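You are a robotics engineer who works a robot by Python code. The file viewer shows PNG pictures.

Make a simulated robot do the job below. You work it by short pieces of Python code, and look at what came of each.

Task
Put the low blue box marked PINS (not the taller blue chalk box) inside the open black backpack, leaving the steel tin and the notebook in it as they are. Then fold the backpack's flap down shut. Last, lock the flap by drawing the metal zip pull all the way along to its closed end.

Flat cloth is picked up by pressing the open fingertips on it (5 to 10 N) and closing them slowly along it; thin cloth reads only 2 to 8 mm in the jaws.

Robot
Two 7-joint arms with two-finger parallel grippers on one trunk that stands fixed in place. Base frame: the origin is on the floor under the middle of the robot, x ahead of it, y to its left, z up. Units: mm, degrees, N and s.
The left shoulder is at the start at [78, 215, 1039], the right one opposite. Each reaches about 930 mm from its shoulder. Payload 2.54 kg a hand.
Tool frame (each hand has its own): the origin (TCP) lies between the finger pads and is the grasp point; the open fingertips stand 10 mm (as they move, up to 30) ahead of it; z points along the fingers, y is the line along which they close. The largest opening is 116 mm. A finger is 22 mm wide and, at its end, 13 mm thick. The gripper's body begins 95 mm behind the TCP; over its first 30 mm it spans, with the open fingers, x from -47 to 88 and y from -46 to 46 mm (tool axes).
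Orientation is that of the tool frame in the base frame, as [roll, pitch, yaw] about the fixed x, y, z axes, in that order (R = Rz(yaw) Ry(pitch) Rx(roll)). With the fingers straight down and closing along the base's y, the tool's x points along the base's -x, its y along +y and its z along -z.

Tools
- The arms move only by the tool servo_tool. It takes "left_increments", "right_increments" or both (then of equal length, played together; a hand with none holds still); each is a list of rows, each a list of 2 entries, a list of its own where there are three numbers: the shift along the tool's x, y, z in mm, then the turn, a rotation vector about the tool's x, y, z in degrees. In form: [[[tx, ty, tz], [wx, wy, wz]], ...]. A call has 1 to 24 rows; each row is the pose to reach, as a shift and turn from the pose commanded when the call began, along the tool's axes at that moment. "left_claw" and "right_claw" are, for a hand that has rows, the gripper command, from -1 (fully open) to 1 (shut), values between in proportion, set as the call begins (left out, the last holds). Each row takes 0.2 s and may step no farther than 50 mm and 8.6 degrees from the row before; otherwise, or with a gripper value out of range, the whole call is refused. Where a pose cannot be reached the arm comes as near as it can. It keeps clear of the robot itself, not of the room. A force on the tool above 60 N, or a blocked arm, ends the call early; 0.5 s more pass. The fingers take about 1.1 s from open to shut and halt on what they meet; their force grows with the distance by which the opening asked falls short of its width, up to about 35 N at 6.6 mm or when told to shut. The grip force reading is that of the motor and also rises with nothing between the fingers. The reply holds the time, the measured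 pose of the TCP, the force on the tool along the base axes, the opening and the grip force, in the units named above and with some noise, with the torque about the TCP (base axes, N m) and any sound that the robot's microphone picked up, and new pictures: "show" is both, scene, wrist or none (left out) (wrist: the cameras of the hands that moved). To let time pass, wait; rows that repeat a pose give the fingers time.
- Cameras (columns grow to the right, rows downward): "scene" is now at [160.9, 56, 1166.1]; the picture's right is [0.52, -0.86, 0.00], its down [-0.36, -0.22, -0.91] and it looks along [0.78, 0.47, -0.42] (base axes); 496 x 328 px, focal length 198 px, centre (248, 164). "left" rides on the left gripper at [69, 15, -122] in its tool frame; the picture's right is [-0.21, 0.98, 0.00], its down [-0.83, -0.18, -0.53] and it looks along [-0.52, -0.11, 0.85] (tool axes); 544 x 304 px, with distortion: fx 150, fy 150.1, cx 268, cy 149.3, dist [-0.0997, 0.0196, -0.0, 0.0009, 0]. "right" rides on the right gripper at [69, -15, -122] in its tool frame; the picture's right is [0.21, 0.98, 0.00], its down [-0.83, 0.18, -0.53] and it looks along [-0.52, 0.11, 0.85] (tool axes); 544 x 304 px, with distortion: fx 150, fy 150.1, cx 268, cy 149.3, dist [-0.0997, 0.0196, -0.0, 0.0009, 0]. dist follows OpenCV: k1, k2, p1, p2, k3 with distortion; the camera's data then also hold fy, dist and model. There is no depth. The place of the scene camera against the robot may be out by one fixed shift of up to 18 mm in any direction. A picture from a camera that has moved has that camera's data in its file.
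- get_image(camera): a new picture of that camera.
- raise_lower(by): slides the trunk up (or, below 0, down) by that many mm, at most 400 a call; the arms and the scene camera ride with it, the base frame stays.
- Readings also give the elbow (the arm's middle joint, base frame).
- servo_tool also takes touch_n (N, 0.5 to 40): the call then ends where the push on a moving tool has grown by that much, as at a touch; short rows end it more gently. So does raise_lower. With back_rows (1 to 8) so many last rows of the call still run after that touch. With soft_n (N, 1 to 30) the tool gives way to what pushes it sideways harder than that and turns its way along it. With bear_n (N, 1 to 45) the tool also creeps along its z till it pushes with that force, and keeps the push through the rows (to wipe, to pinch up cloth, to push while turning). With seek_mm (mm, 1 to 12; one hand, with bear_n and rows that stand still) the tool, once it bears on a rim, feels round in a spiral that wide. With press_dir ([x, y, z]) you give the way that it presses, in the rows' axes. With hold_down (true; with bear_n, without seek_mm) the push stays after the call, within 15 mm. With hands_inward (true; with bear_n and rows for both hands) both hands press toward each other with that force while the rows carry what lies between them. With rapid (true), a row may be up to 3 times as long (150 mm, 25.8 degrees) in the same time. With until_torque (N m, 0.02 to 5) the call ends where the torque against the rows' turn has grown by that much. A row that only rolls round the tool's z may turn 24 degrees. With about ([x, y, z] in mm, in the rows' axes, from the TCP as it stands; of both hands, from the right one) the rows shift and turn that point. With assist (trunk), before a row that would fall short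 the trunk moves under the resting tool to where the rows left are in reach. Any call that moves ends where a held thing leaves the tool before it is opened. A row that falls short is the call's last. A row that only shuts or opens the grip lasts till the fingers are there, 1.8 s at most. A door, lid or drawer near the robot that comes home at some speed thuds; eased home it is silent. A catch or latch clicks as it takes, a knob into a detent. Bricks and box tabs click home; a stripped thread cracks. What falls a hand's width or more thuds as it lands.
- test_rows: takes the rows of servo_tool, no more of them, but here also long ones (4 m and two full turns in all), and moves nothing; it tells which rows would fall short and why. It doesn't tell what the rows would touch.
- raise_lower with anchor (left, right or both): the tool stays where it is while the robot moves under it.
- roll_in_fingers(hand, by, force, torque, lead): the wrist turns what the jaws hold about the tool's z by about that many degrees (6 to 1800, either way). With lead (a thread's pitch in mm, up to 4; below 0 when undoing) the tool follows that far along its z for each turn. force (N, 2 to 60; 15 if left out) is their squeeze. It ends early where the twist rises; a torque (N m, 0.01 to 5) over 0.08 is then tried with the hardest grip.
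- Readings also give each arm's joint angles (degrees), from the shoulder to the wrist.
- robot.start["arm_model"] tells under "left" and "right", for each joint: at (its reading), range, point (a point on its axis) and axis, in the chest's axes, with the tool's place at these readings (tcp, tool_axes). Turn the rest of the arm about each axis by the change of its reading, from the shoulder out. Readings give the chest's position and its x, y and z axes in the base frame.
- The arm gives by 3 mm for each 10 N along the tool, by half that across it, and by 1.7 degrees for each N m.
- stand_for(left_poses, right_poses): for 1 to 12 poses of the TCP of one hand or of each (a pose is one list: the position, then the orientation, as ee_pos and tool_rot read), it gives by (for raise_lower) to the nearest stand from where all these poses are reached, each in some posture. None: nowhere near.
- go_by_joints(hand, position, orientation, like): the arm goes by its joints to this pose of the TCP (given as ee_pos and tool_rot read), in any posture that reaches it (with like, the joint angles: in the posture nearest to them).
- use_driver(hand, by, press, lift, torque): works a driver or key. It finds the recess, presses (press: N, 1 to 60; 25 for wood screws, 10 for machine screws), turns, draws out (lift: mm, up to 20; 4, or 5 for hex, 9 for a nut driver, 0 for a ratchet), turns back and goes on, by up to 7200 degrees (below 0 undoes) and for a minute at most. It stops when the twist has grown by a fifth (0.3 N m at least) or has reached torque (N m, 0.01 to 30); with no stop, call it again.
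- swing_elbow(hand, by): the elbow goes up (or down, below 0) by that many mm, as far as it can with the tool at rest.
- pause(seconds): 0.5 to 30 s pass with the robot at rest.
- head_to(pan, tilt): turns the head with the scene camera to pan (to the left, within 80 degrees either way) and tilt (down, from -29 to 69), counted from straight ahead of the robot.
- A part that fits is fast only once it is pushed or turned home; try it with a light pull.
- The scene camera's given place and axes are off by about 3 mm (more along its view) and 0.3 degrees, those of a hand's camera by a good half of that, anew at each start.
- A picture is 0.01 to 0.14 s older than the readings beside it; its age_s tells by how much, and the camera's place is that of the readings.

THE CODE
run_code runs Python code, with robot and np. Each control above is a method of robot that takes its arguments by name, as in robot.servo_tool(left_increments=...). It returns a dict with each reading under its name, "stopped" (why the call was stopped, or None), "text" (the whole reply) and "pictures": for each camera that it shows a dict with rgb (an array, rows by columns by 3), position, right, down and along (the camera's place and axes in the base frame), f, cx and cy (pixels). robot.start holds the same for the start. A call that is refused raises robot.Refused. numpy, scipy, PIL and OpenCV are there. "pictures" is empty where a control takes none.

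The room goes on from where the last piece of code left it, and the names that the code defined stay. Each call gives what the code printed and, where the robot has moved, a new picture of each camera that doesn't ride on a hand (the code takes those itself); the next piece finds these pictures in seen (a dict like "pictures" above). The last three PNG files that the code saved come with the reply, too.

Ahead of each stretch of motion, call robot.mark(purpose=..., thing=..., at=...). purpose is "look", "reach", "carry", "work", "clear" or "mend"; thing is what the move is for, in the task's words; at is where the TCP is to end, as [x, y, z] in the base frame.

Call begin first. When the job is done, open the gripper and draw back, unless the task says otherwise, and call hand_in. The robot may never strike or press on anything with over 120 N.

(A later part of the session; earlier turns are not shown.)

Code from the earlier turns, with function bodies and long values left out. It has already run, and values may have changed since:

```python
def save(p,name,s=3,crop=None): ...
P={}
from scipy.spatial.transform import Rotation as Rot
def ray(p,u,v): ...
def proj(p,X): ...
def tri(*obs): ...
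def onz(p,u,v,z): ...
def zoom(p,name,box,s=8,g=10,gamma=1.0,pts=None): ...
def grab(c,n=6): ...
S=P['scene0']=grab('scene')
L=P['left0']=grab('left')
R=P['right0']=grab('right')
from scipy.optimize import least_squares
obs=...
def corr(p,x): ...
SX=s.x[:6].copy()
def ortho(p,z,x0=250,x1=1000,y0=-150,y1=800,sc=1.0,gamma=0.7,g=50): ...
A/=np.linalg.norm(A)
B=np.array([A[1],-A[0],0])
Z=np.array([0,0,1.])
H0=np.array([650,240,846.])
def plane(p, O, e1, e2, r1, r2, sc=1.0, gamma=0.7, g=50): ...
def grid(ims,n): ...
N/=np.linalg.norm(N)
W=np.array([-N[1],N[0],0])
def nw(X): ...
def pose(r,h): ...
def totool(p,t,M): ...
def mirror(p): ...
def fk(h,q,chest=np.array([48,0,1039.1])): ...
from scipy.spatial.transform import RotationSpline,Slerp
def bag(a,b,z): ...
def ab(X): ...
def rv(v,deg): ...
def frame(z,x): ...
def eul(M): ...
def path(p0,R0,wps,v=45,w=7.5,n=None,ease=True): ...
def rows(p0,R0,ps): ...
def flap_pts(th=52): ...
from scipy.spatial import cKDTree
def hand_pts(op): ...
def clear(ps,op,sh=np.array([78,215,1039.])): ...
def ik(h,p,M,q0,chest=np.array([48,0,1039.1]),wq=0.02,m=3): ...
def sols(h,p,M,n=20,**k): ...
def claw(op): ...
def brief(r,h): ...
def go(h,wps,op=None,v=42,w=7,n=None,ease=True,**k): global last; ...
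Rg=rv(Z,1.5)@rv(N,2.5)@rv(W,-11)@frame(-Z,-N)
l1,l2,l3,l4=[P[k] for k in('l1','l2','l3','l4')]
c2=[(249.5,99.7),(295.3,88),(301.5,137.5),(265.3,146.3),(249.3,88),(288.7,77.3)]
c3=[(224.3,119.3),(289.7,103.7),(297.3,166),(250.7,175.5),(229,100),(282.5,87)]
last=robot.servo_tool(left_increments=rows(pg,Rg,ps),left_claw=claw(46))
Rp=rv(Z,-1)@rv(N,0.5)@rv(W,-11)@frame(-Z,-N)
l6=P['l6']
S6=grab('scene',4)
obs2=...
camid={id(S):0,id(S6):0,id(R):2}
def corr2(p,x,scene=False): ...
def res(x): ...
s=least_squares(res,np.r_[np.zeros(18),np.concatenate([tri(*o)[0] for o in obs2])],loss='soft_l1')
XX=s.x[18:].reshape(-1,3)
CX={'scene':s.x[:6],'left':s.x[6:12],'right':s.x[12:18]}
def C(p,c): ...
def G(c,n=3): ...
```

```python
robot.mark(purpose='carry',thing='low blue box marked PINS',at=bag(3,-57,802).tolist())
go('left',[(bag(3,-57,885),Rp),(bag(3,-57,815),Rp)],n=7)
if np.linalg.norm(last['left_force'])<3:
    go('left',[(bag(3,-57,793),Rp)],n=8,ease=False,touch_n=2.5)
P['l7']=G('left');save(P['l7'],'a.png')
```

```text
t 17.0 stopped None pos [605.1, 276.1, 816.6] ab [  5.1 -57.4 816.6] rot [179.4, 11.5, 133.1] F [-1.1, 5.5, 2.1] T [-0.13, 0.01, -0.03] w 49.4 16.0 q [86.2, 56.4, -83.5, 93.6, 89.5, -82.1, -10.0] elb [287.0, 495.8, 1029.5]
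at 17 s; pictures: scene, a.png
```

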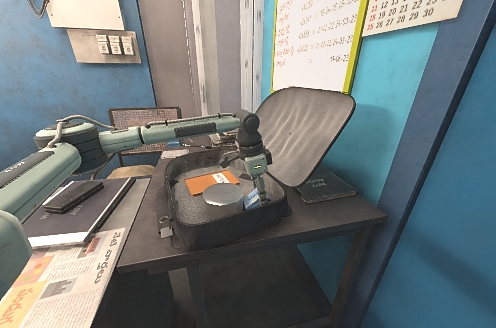

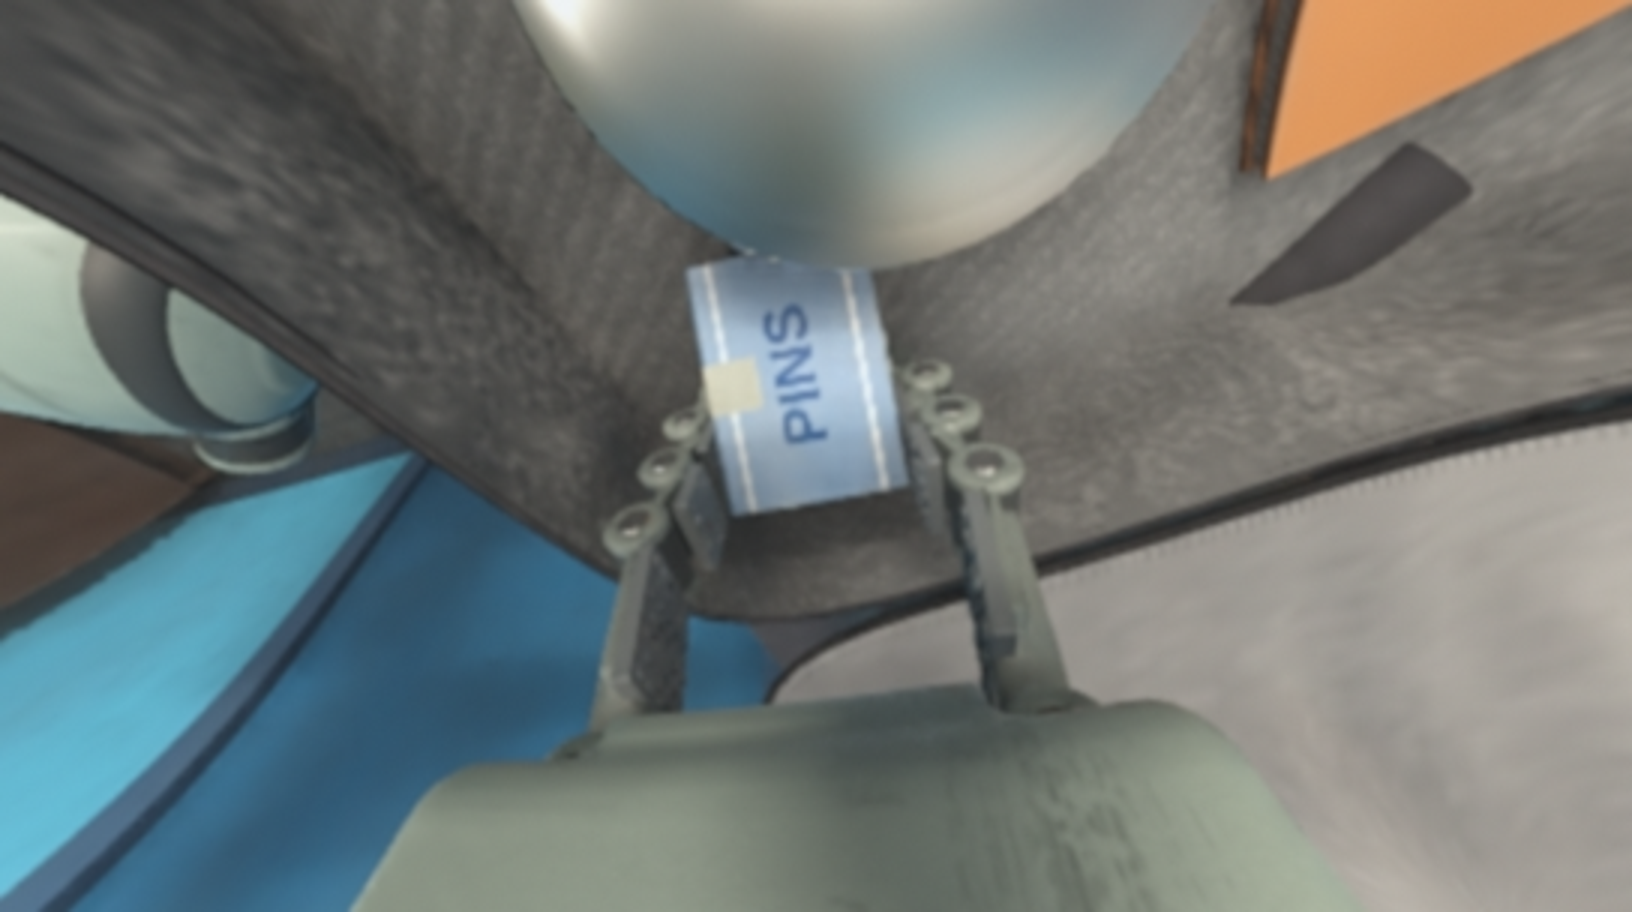

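```python
P['s7']=G('scene',4);P['r7']=G('right',4)
zoom(P['s7'],'a.png',(145,135,305,260),9,gamma=0.7)
grid([plane(p,H0*[1,1,0]+Z*z,-A,B,(-380,120),(-380,40),sc=1.2,g=20) for z,ps_ in ((856,(C(S,'scene'),C(R,'right'),C(l6,'left'))),(856,(P['s7'],P['r7'],P['l7']))) for p in ps_],3).save('b.png')
l7=P['l7']
print('nb',ab(onz(l7,423,59.5,785.3)),'patch',ab(onz(l7,469.5,47.5,777)),ab(onz(l7,409.5,99.5,774)))
print('tin',[ab(onz(l7,u,v,825)) for u,v in [(172,1),(213,62),(285,89),(350,64),(402,1)]])
pl,Rl=pose(last,'left');Lt=totool(l7,pl,Rl)
for (u,v),y in [((228.5,89),-25),((244,172),-25),((302.5,162),25)]:
    o,d=ray(Lt,u,v);X=o+d*(y-o[1])/d[1];print(X,ab(pl+Rl@X))
```

```text
nb [160.  -55.  785.3] patch [206.9 -41.9 777. ] [164.3  -3.8 774. ]
tin [array([   0.8, -166. ,  825. ]), array([   1.3, -134.1,  825. ]), array([ 33.3, -99.3, 825. ]), array([ 76.5, -96.8, 825. ]), array([ 105.8, -117.2,  825. ])]
[ 50.5 -25.    4.4] [  -8.1 -110.4  802. ]
[ -8.1 -25.  -30.4] [-20.  -61.3 847.7]
[-30.3  25.   -2.9] [ 22.8 -23.4 825.7]
at 17 s; pictures: a.png, b.png
```

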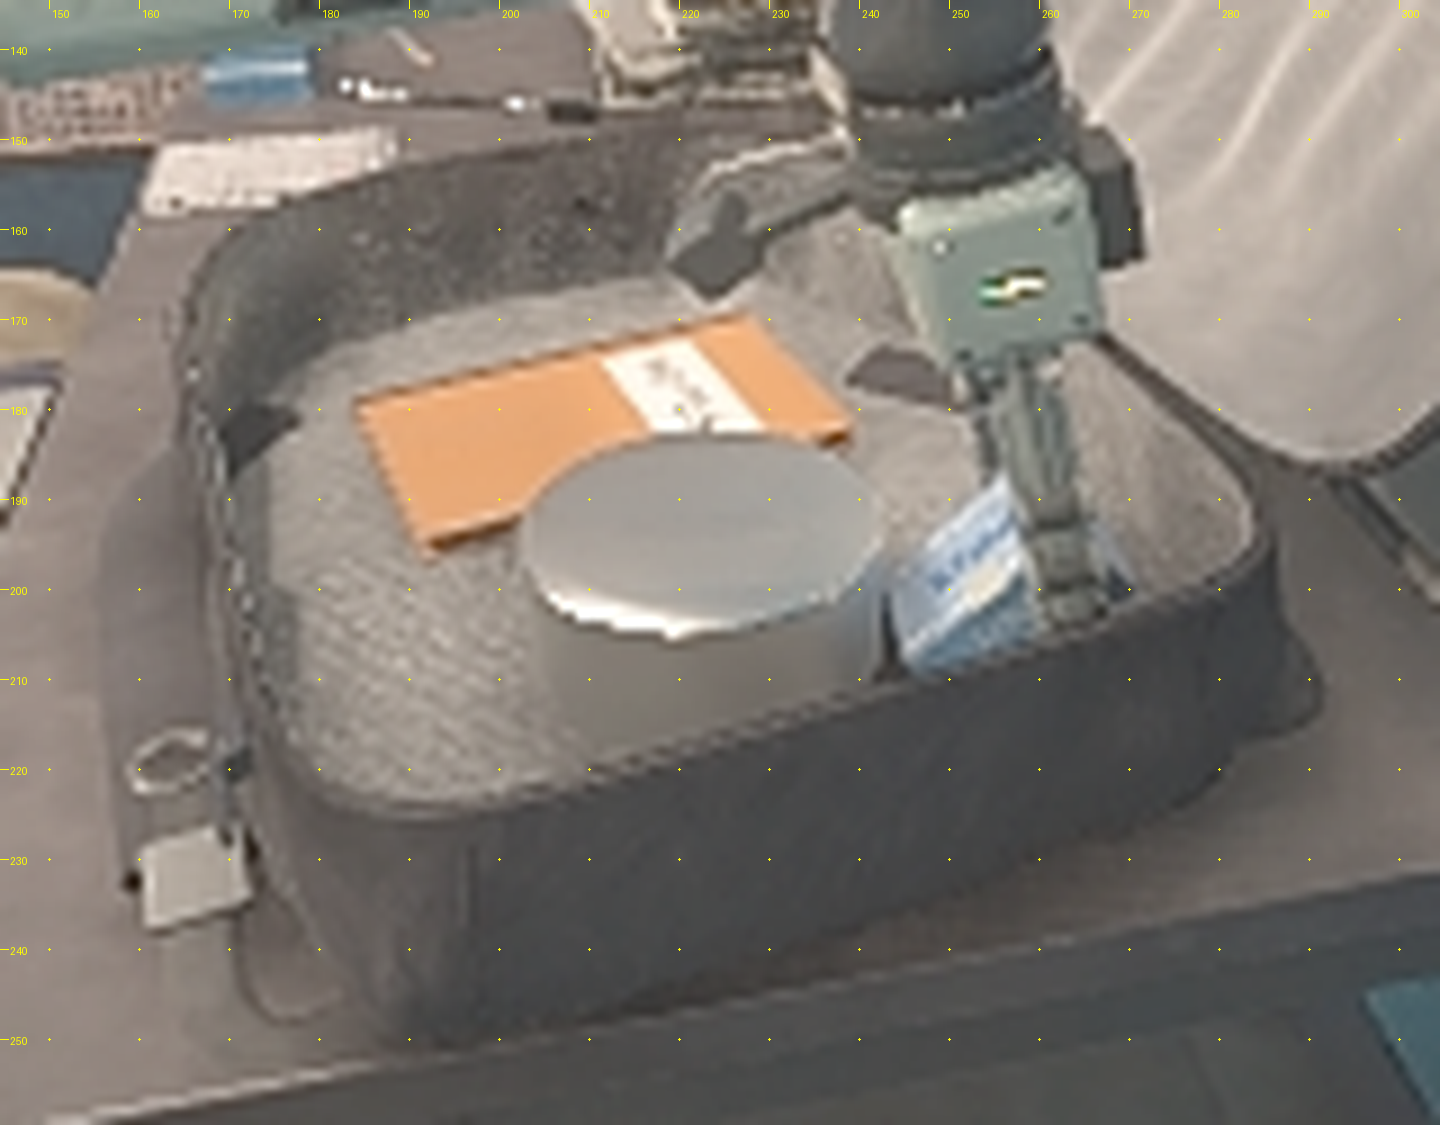

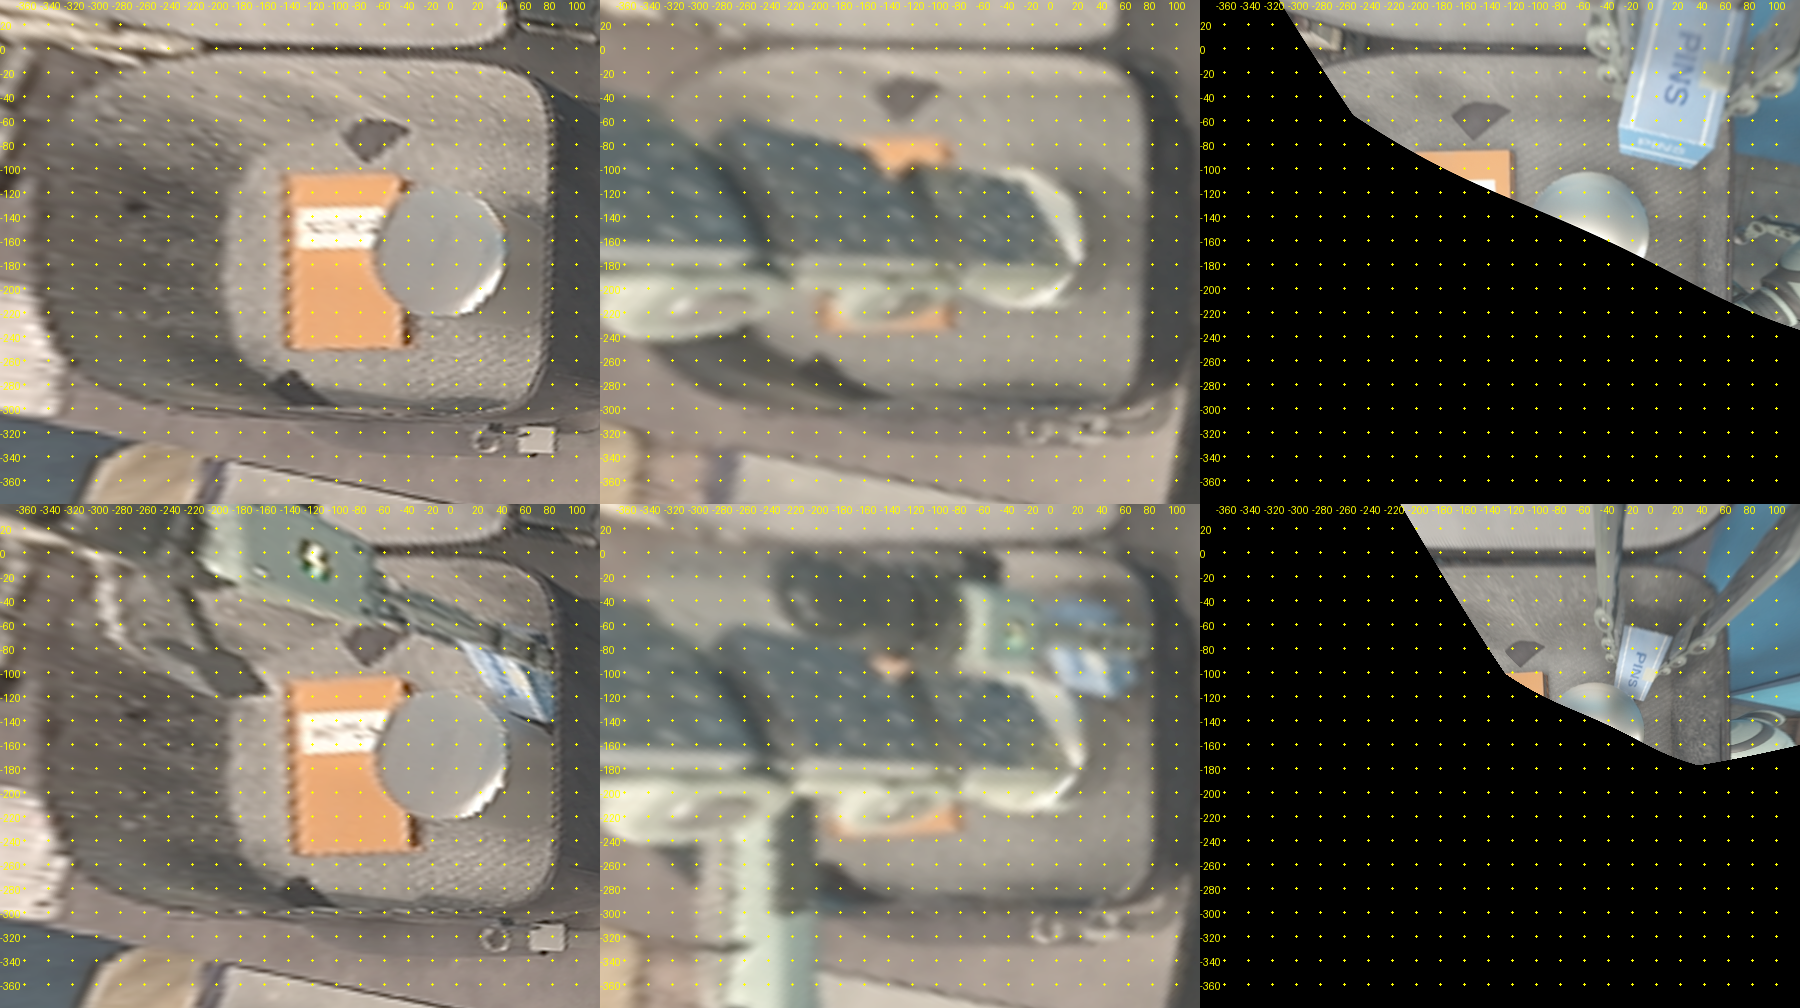

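```python
def boxc_t(x,dim=(72,50,35)):
    M=rv([0,1,0],x[3]);o={}
    for i in(-1,1):
        for j in(-1,1):
            for k in(-1,1): o[i,j,k]=x[:3]+M@(np.array([i,j,k])*dim/2)
    return o
def fitbox(Lt,ob):
    f=lambda x:np.concatenate([proj(Lt,boxc_t(x)[k])[0]-uv for k,uv in ob])
    s=least_squares(f,[0,0,10,0.]);print(s.x,s.fun);return s.x
x6=fitbox(Lt,[((1,-1,-1),(227.7,114.7)),((1,1,-1),(293.7,100)),((-1,-1,-1),(253.3,172.5)),((-1,1,-1),(300,163.5)),((1,-1,1),(233,96)),((1,1,1),(286.5,83.5))])
x7=fitbox(Lt,[((1,-1,-1),(228.5,89)),((-1,-1,-1),(244,172)),((-1,1,-1),(302.5,162))])
for k,X in boxc_t(x7).items(): print(k,ab(pl+Rl@X),'before',ab(pl+Rl@boxc_t(x6)[k]))
bp=np.array([pl+Rl@X for X in boxc_t(x7).values()])
zoom(l7,'a.png',(170,50,370,240),6,pts=bp);zoom(P['s7'],'b.png',(225,165,295,230),14,pts=bp)
print(last['text'])
```

```text
[ 3.  -2.2 11.2 11.3] [-0.2  0.1 -0.5  0.2  0.4 -0.3  0.1  0.6  0.5 -0.3 -0.  -0.3]
[  9.6  -2.3   8.7 -30.1] [-0.2  0.3 -0.  -0.   0.2 -0.2]
(-1, -1, -1) [-23.5 -56.2 842.9] before [-29.4 -29.2 822.4]
(-1, -1, 1) [-28.5 -33.5 816.7] before [-29.1 -29.1 787.4]
(-1, 1, -1) [ 25.2 -44.9 843.4] before [ 19.3 -17.9 822.9]
(-1, 1, 1) [ 20.2 -22.2 817.2] before [ 19.6 -17.7 787.9]
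(1, -1, -1) [ -10.8 -108.6  795.1] before [-13.1 -99.4 822.2]
(1, -1, 1) [-15.8 -85.9 768.9] before [-12.8 -99.2 787.2]
(1, 1, -1) [ 37.9 -97.3 795.6] before [ 35.6 -88.  822.7]
(1, 1, 1) [ 32.9 -74.6 769.4] before [ 35.9 -87.9 787.7]
t: 17.0
left_ee_pos: [605.1, 276.1, 816.6]
left_tool_rot: [179.4, 11.5, 133.1]
left_force: [-1.1, 5.5, 2.1]
left_ft_torque: [-0.13, 0.01, -0.03]
left_grip_width: 49.4
left_grip_force: 16.0
left_joint angles: [86.2, 56.4, -83.5, 93.6, 89.5, -82.1, -10.0]
left_elbow: [287.0, 495.8, 1029.5]
right_ee_pos: [328.4, 54.0, 1249.4]
right_tool_rot: [-180.0, 0.1, -179.9]
right_force: [0.0, -0.5, -0.8]
right_ft_torque: [-0.01, -0.02, 0.03]
right_grip_width: 116.2
right_grip_force: 0.0
right_joint angles: [144.6, 7.9, -80.9, 73.3, -37.8, 115.2, -97.4]
right_elbow: [277.6, -244.3, 1326.1]
left joints allow a turn about the tool's z of: [160.0, -180.0]
trunk travel left (down, up): [-276.0, 13.0]
chest position: [47.4, 0.9, 1038.3]
chest axes: [[1.0, 0.0, 0.0003], [0.0, 1.0, -0.0003], [-0.0003, 0.0003, 1.0]]
head pan, tilt: [31.0, 24.9]
at 17 s; pictures: a.png, b.png
```

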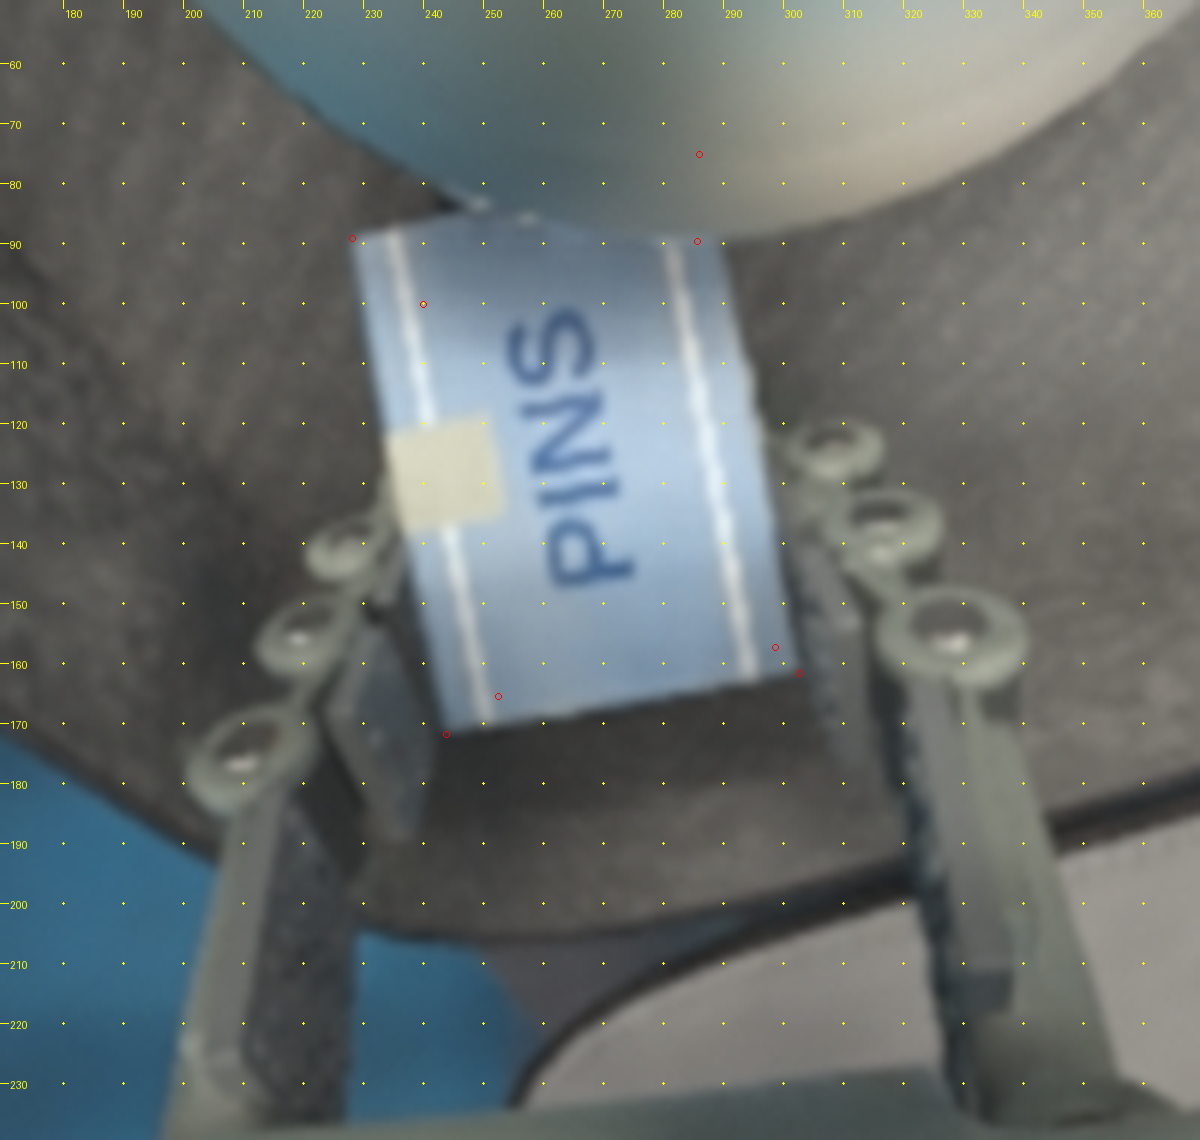

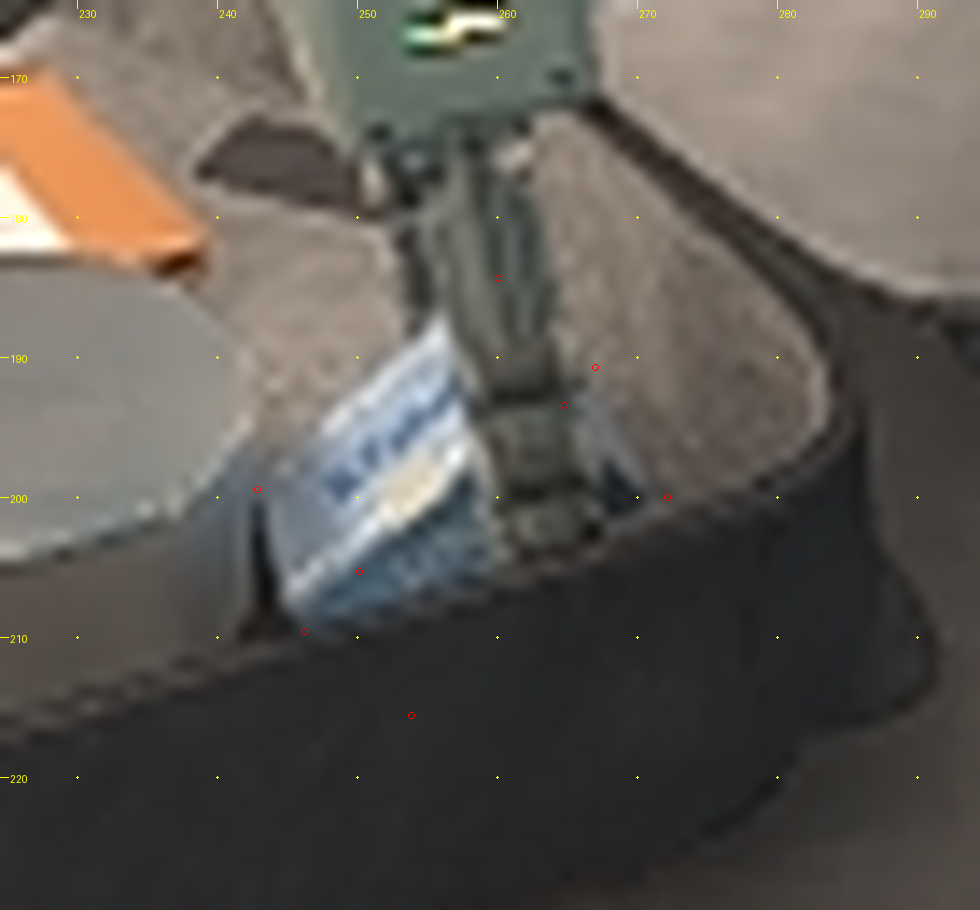

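```python
BT=np.array(list(boxc_t(x7).values()));cen=pl+Rl@x7[:3]
H0=np.array([650,240,856.]);FT=cKDTree(flap_pts(53))
body=np.array([[x,y,z] for x in(-27,27) for y in(-46,0,46) for z in(-95,-145)]+[[-47,y,z] for y in(-30,30) for z in (-100,-140)],float)
def info(p,M):
    X=ab(p+BT@M.T);e=np.array([X[4]+(X[6]-X[4])*t for t in np.linspace(0,1,20)])
    fg=ab(p+np.array([[x,-55,z] for x in(-14,14) for z in (10,-40)])@M.T)
    return 'bmax %.1f cham %.1f tin %.1f zmin %.1f tip %.1f finger a %.1f flap %.0f'%(X[:,1].max(),(X[:,0]-X[:,1]).min(),np.hypot(e[:,0]-57,e[:,1]+153).min()-60,X[:,2].min(),min((p+M@[x,0,30])[2] for x in(-11,11)),fg[:,0].min(),FT.query(p+body@M.T)[0].min())
print(ab(cen),info(pl,Rl))
for yaw in (0,-8,-15):
  for pit in (10,22):
    for da,db in ((0,-2),(-4,-4)):
        M=rv(Z,yaw)@Rl@rv([0,1,0],pit);p=cen+da*A+db*B-M@x7[:3]
        print(yaw,pit,da,db,info(p,M))
```

```text
[  4.7 -65.4 806.2] bmax -22.2 cham 5.0 tin -1.1 zmin 768.9 tip 785.0 finger a -51.9 flap 61
0 10 0 -2 bmax -22.9 cham 5.5 tin -4.2 zmin 772.2 tip 784.8 finger a -52.2 flap 43
0 10 -4 -4 bmax -24.9 cham 3.5 tin -4.6 zmin 772.2 tip 784.8 finger a -56.2 flap 45
0 22 0 -2 bmax -23.0 cham 5.7 tin -4.2 zmin 777.4 tip 781.5 finger a -54.3 flap 18
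0 22 -4 -4 bmax -25.0 cham 3.7 tin -4.5 zmin 777.4 tip 781.5 finger a -58.3 flap 20
-8 10 0 -2 bmax -21.2 cham 6.2 tin -1.1 zmin 772.2 tip 784.8 finger a -53.0 flap 42
-8 10 -4 -4 bmax -23.2 cham 4.2 tin -1.6 zmin 772.2 tip 784.8 finger a -57.0 flap 43
-8 22 0 -2 bmax -21.3 cham 6.3 tin -1.1 zmin 777.4 tip 781.5 finger a -56.4 flap 17
-8 22 -4 -4 bmax -23.3 cham 4.3 tin -1.5 zmin 777.4 tip 781.5 finger a -60.4 flap 19
-15 10 0 -2 bmax -20.5 cham 7.9 tin 0.3 zmin 772.2 tip 784.8 finger a -52.9 flap 41
-15 10 -4 -4 bmax -22.5 cham 5.9 tin 0.4 zmin 772.2 tip 784.8 finger a -56.9 flap 42
-15 22 0 -2 bmax -20.5 cham 8.0 tin 0.4 zmin 777.4 tip 781.5 finger a -57.3 flap 18
-15 22 -4 -4 bmax -22.5 cham 6.0 tin 0.5 zmin 777.4 tip 781.5 finger a -61.3 flap 19
at 17 s; pictures: none, as the robot has not moved
```

```python
M=rv(Z,-12)@Rl@rv([0,1,0],20);c1=cen-3.5*B-6*Z
robot.mark(purpose='mend',thing='low blue box marked PINS',at=(c1-M@x7[:3]).tolist())
sl=Slerp([0,1],Rot.from_matrix([Rl,M]))
ps=[]
for t in (.1,.25,.45,.65,.85,1):
    Mt=sl(t).as_matrix();ps.append((cen-3.5*B*min(1,2*t)-6*Z*t*t-Mt@x7[:3],Mt))
last=robot.servo_tool(left_increments=rows(bag(3,-57,815),Rp,ps),touch_n=10);brief(last,'left')
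cmd=ps[-1]
def chk():
    global x8,pl,Rl
    P['l8']=G('left');P['s8']=G('scene')
    pl,Rl=pose(last,'left');bp=pl+BT@Rl.T;print(info(pl,Rl))
    zoom(P['l8'],'a.png',(140,30,440,240),5,pts=bp);zoom(P['s8'],'b.png',(145,135,305,260),9,gamma=0.7,pts=bp)
chk()
```

```text
t 18.7 stopped None pos [604.3, 274.1, 808.2] ab [  3.  -56.9 808.2] rot [179.0, -8.4, 121.3] F [-0.6, 0.4, -0.6] T [-0.03, 0.0, 0.01] w 49.4 15.8 q [90.3, 44.2, -90.2, 83.9, 86.5, -97.5, -19.2] elb [343.4, 443.6, 1041.8]
bmax -20.9 cham 8.2 tin -0.8 zmin 771.0 tip 776.9 finger a -55.7 flap 19
at 19 s; pictures: scene, a.png, b.png
```

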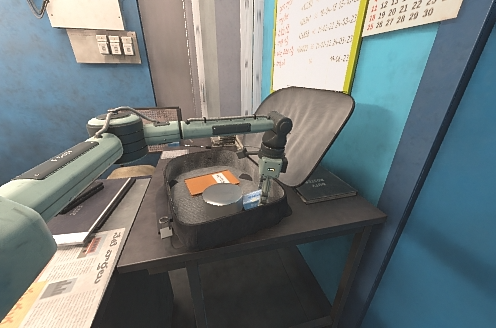

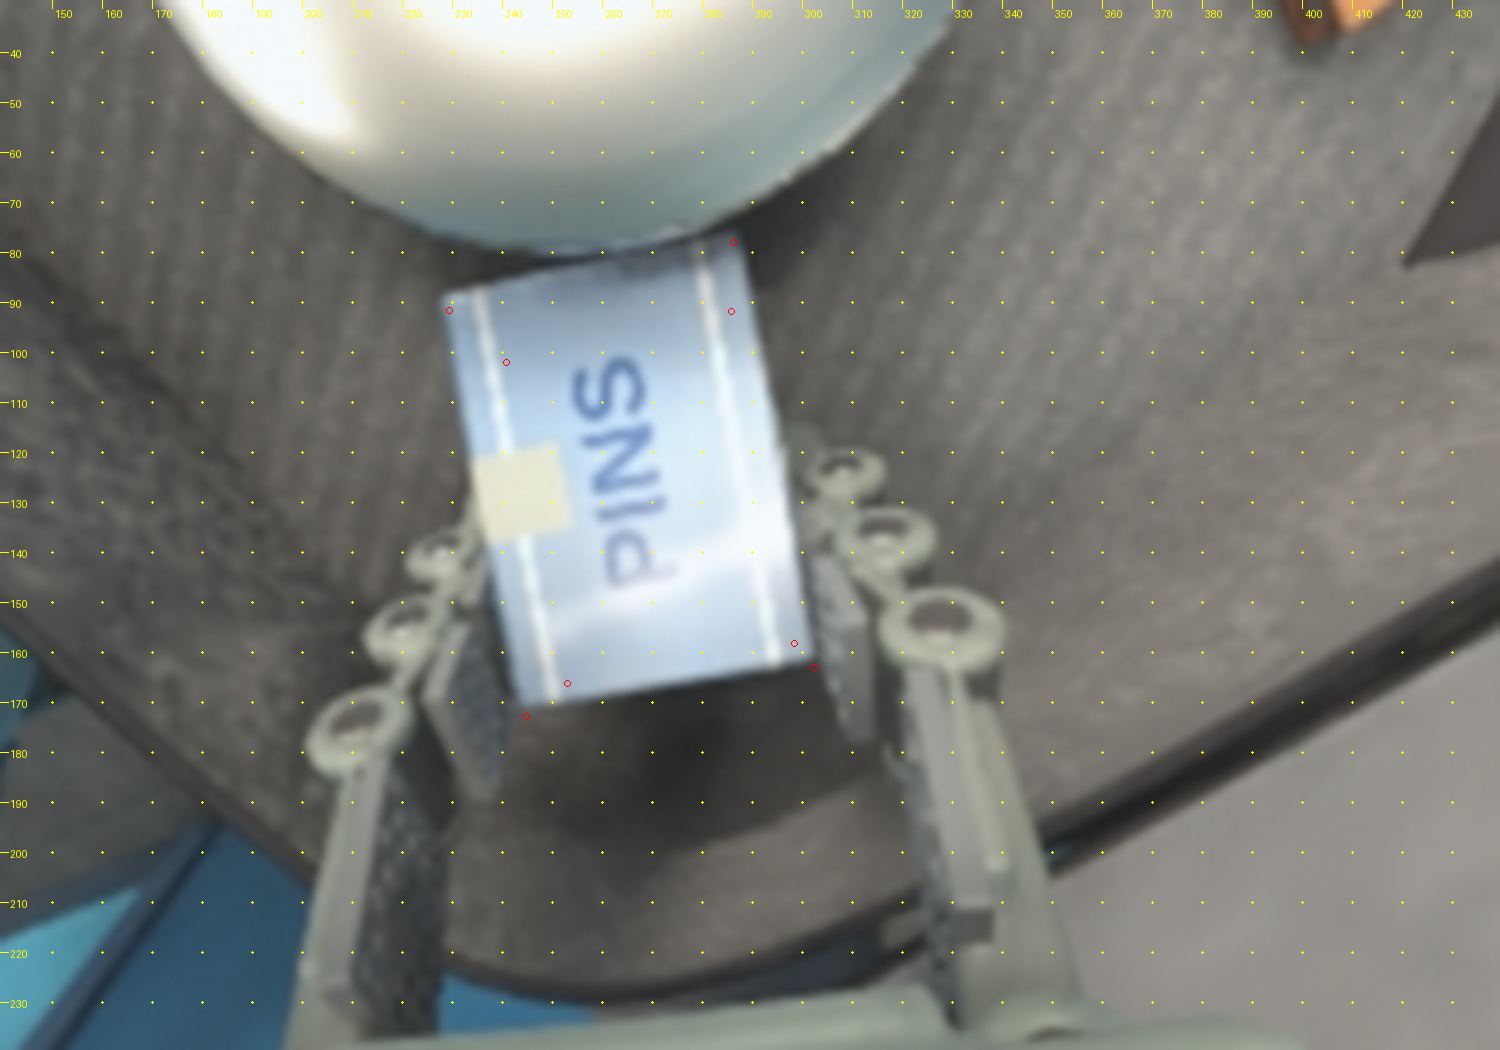

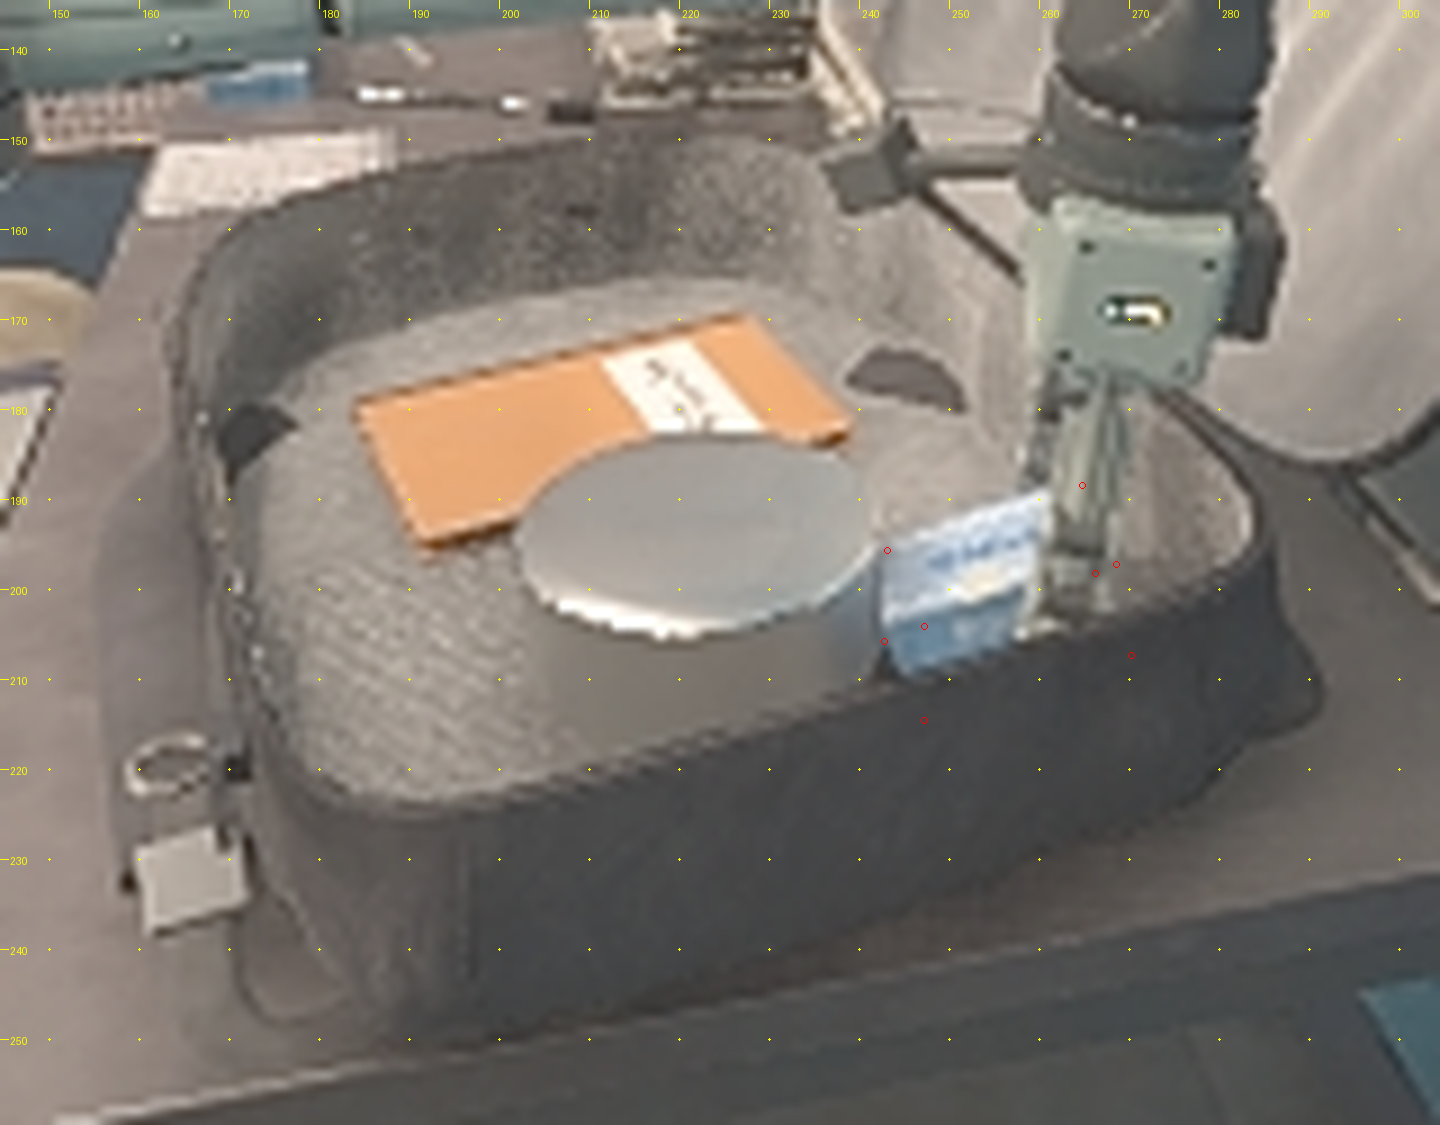

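```python
p0_,M0_=cmd
ps=[(p0_-Z*9*t-B*1.5*t+A*1.0*t,M0_@rv([0,1,0],2*t)) for t in (.25,.5,.75,1)]
last=robot.servo_tool(left_increments=rows(p0_,M0_,ps),touch_n=7);brief(last,'left')
chk()
```

```text
t 19.9 stopped None pos [602.4, 274.8, 801.7] ab [  2.5 -58.9 801.7] rot [179.1, -10.7, 121.4] F [1.4, -1.2, 3.7] T [0.11, 0.07, -0.02] w 49.4 15.5 q [90.0, 42.7, -91.1, 82.6, 85.7, -98.7, -19.1] elb [347.3, 439.0, 1038.0]
bmax -23.2 cham 10.2 tin -2.5 zmin 766.1 tip 770.2 finger a -56.8 flap 13
at 20 s; pictures: scene, a.png, b.png
```

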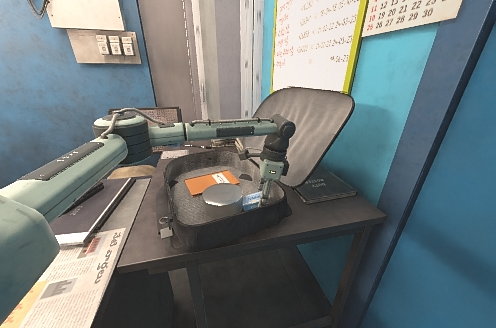

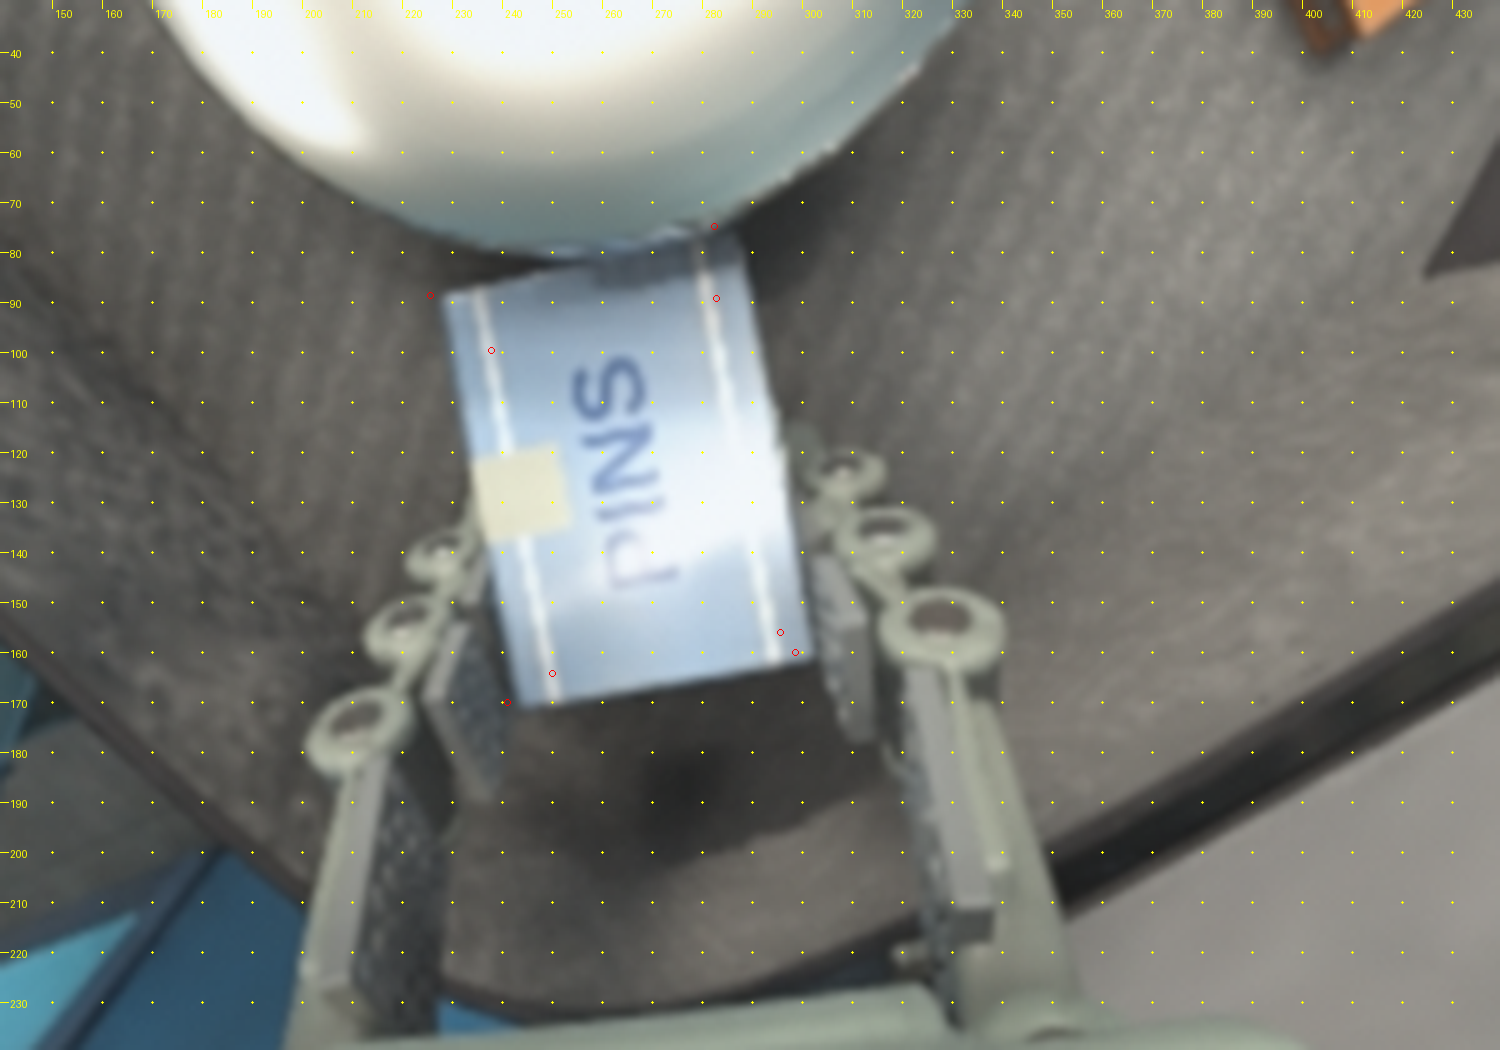

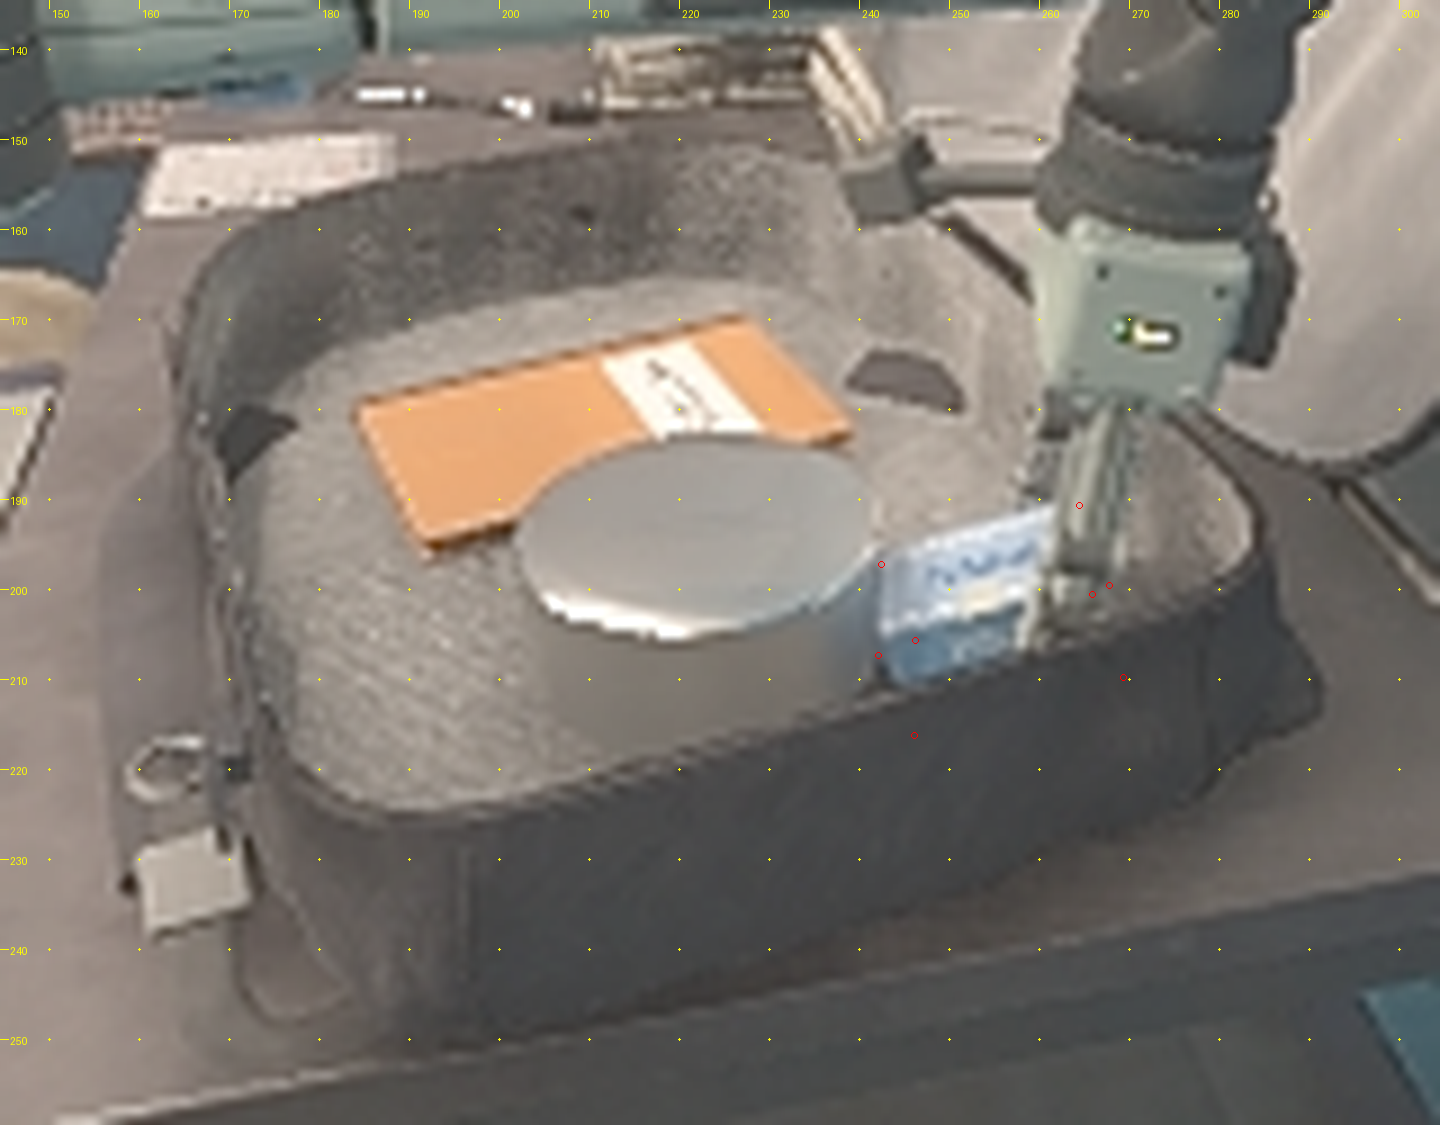

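```python
cmd=ps[-1]
robot.mark(purpose='clear',thing='low blue box marked PINS',at=bag(5,-65,910).tolist())
ps=[(cmd[0]+Z*2+A*1,cmd[1])]*3
last=robot.servo_tool(left_increments=rows(*cmd,ps),left_claw=claw(57));brief(last,'left');cmd=ps[-1]
chk()
```

```text
t 20.7 stopped None pos [602.9, 276.6, 800.3] ab [  4.3 -59.5 800.3] rot [179.1, -10.4, 121.5] F [0.1, -0.2, 0.7] T [-0.01, 0.03, -0.02] w 56.6 0.2 q [89.8, 43.0, -91.0, 82.6, 85.7, -98.4, -19.4] elb [347.1, 438.6, 1039.8]
bmax -23.8 cham 12.4 tin -3.8 zmin 764.5 tip 768.8 finger a -54.9 flap 12
at 21 s; pictures: scene, a.png, b.png
```

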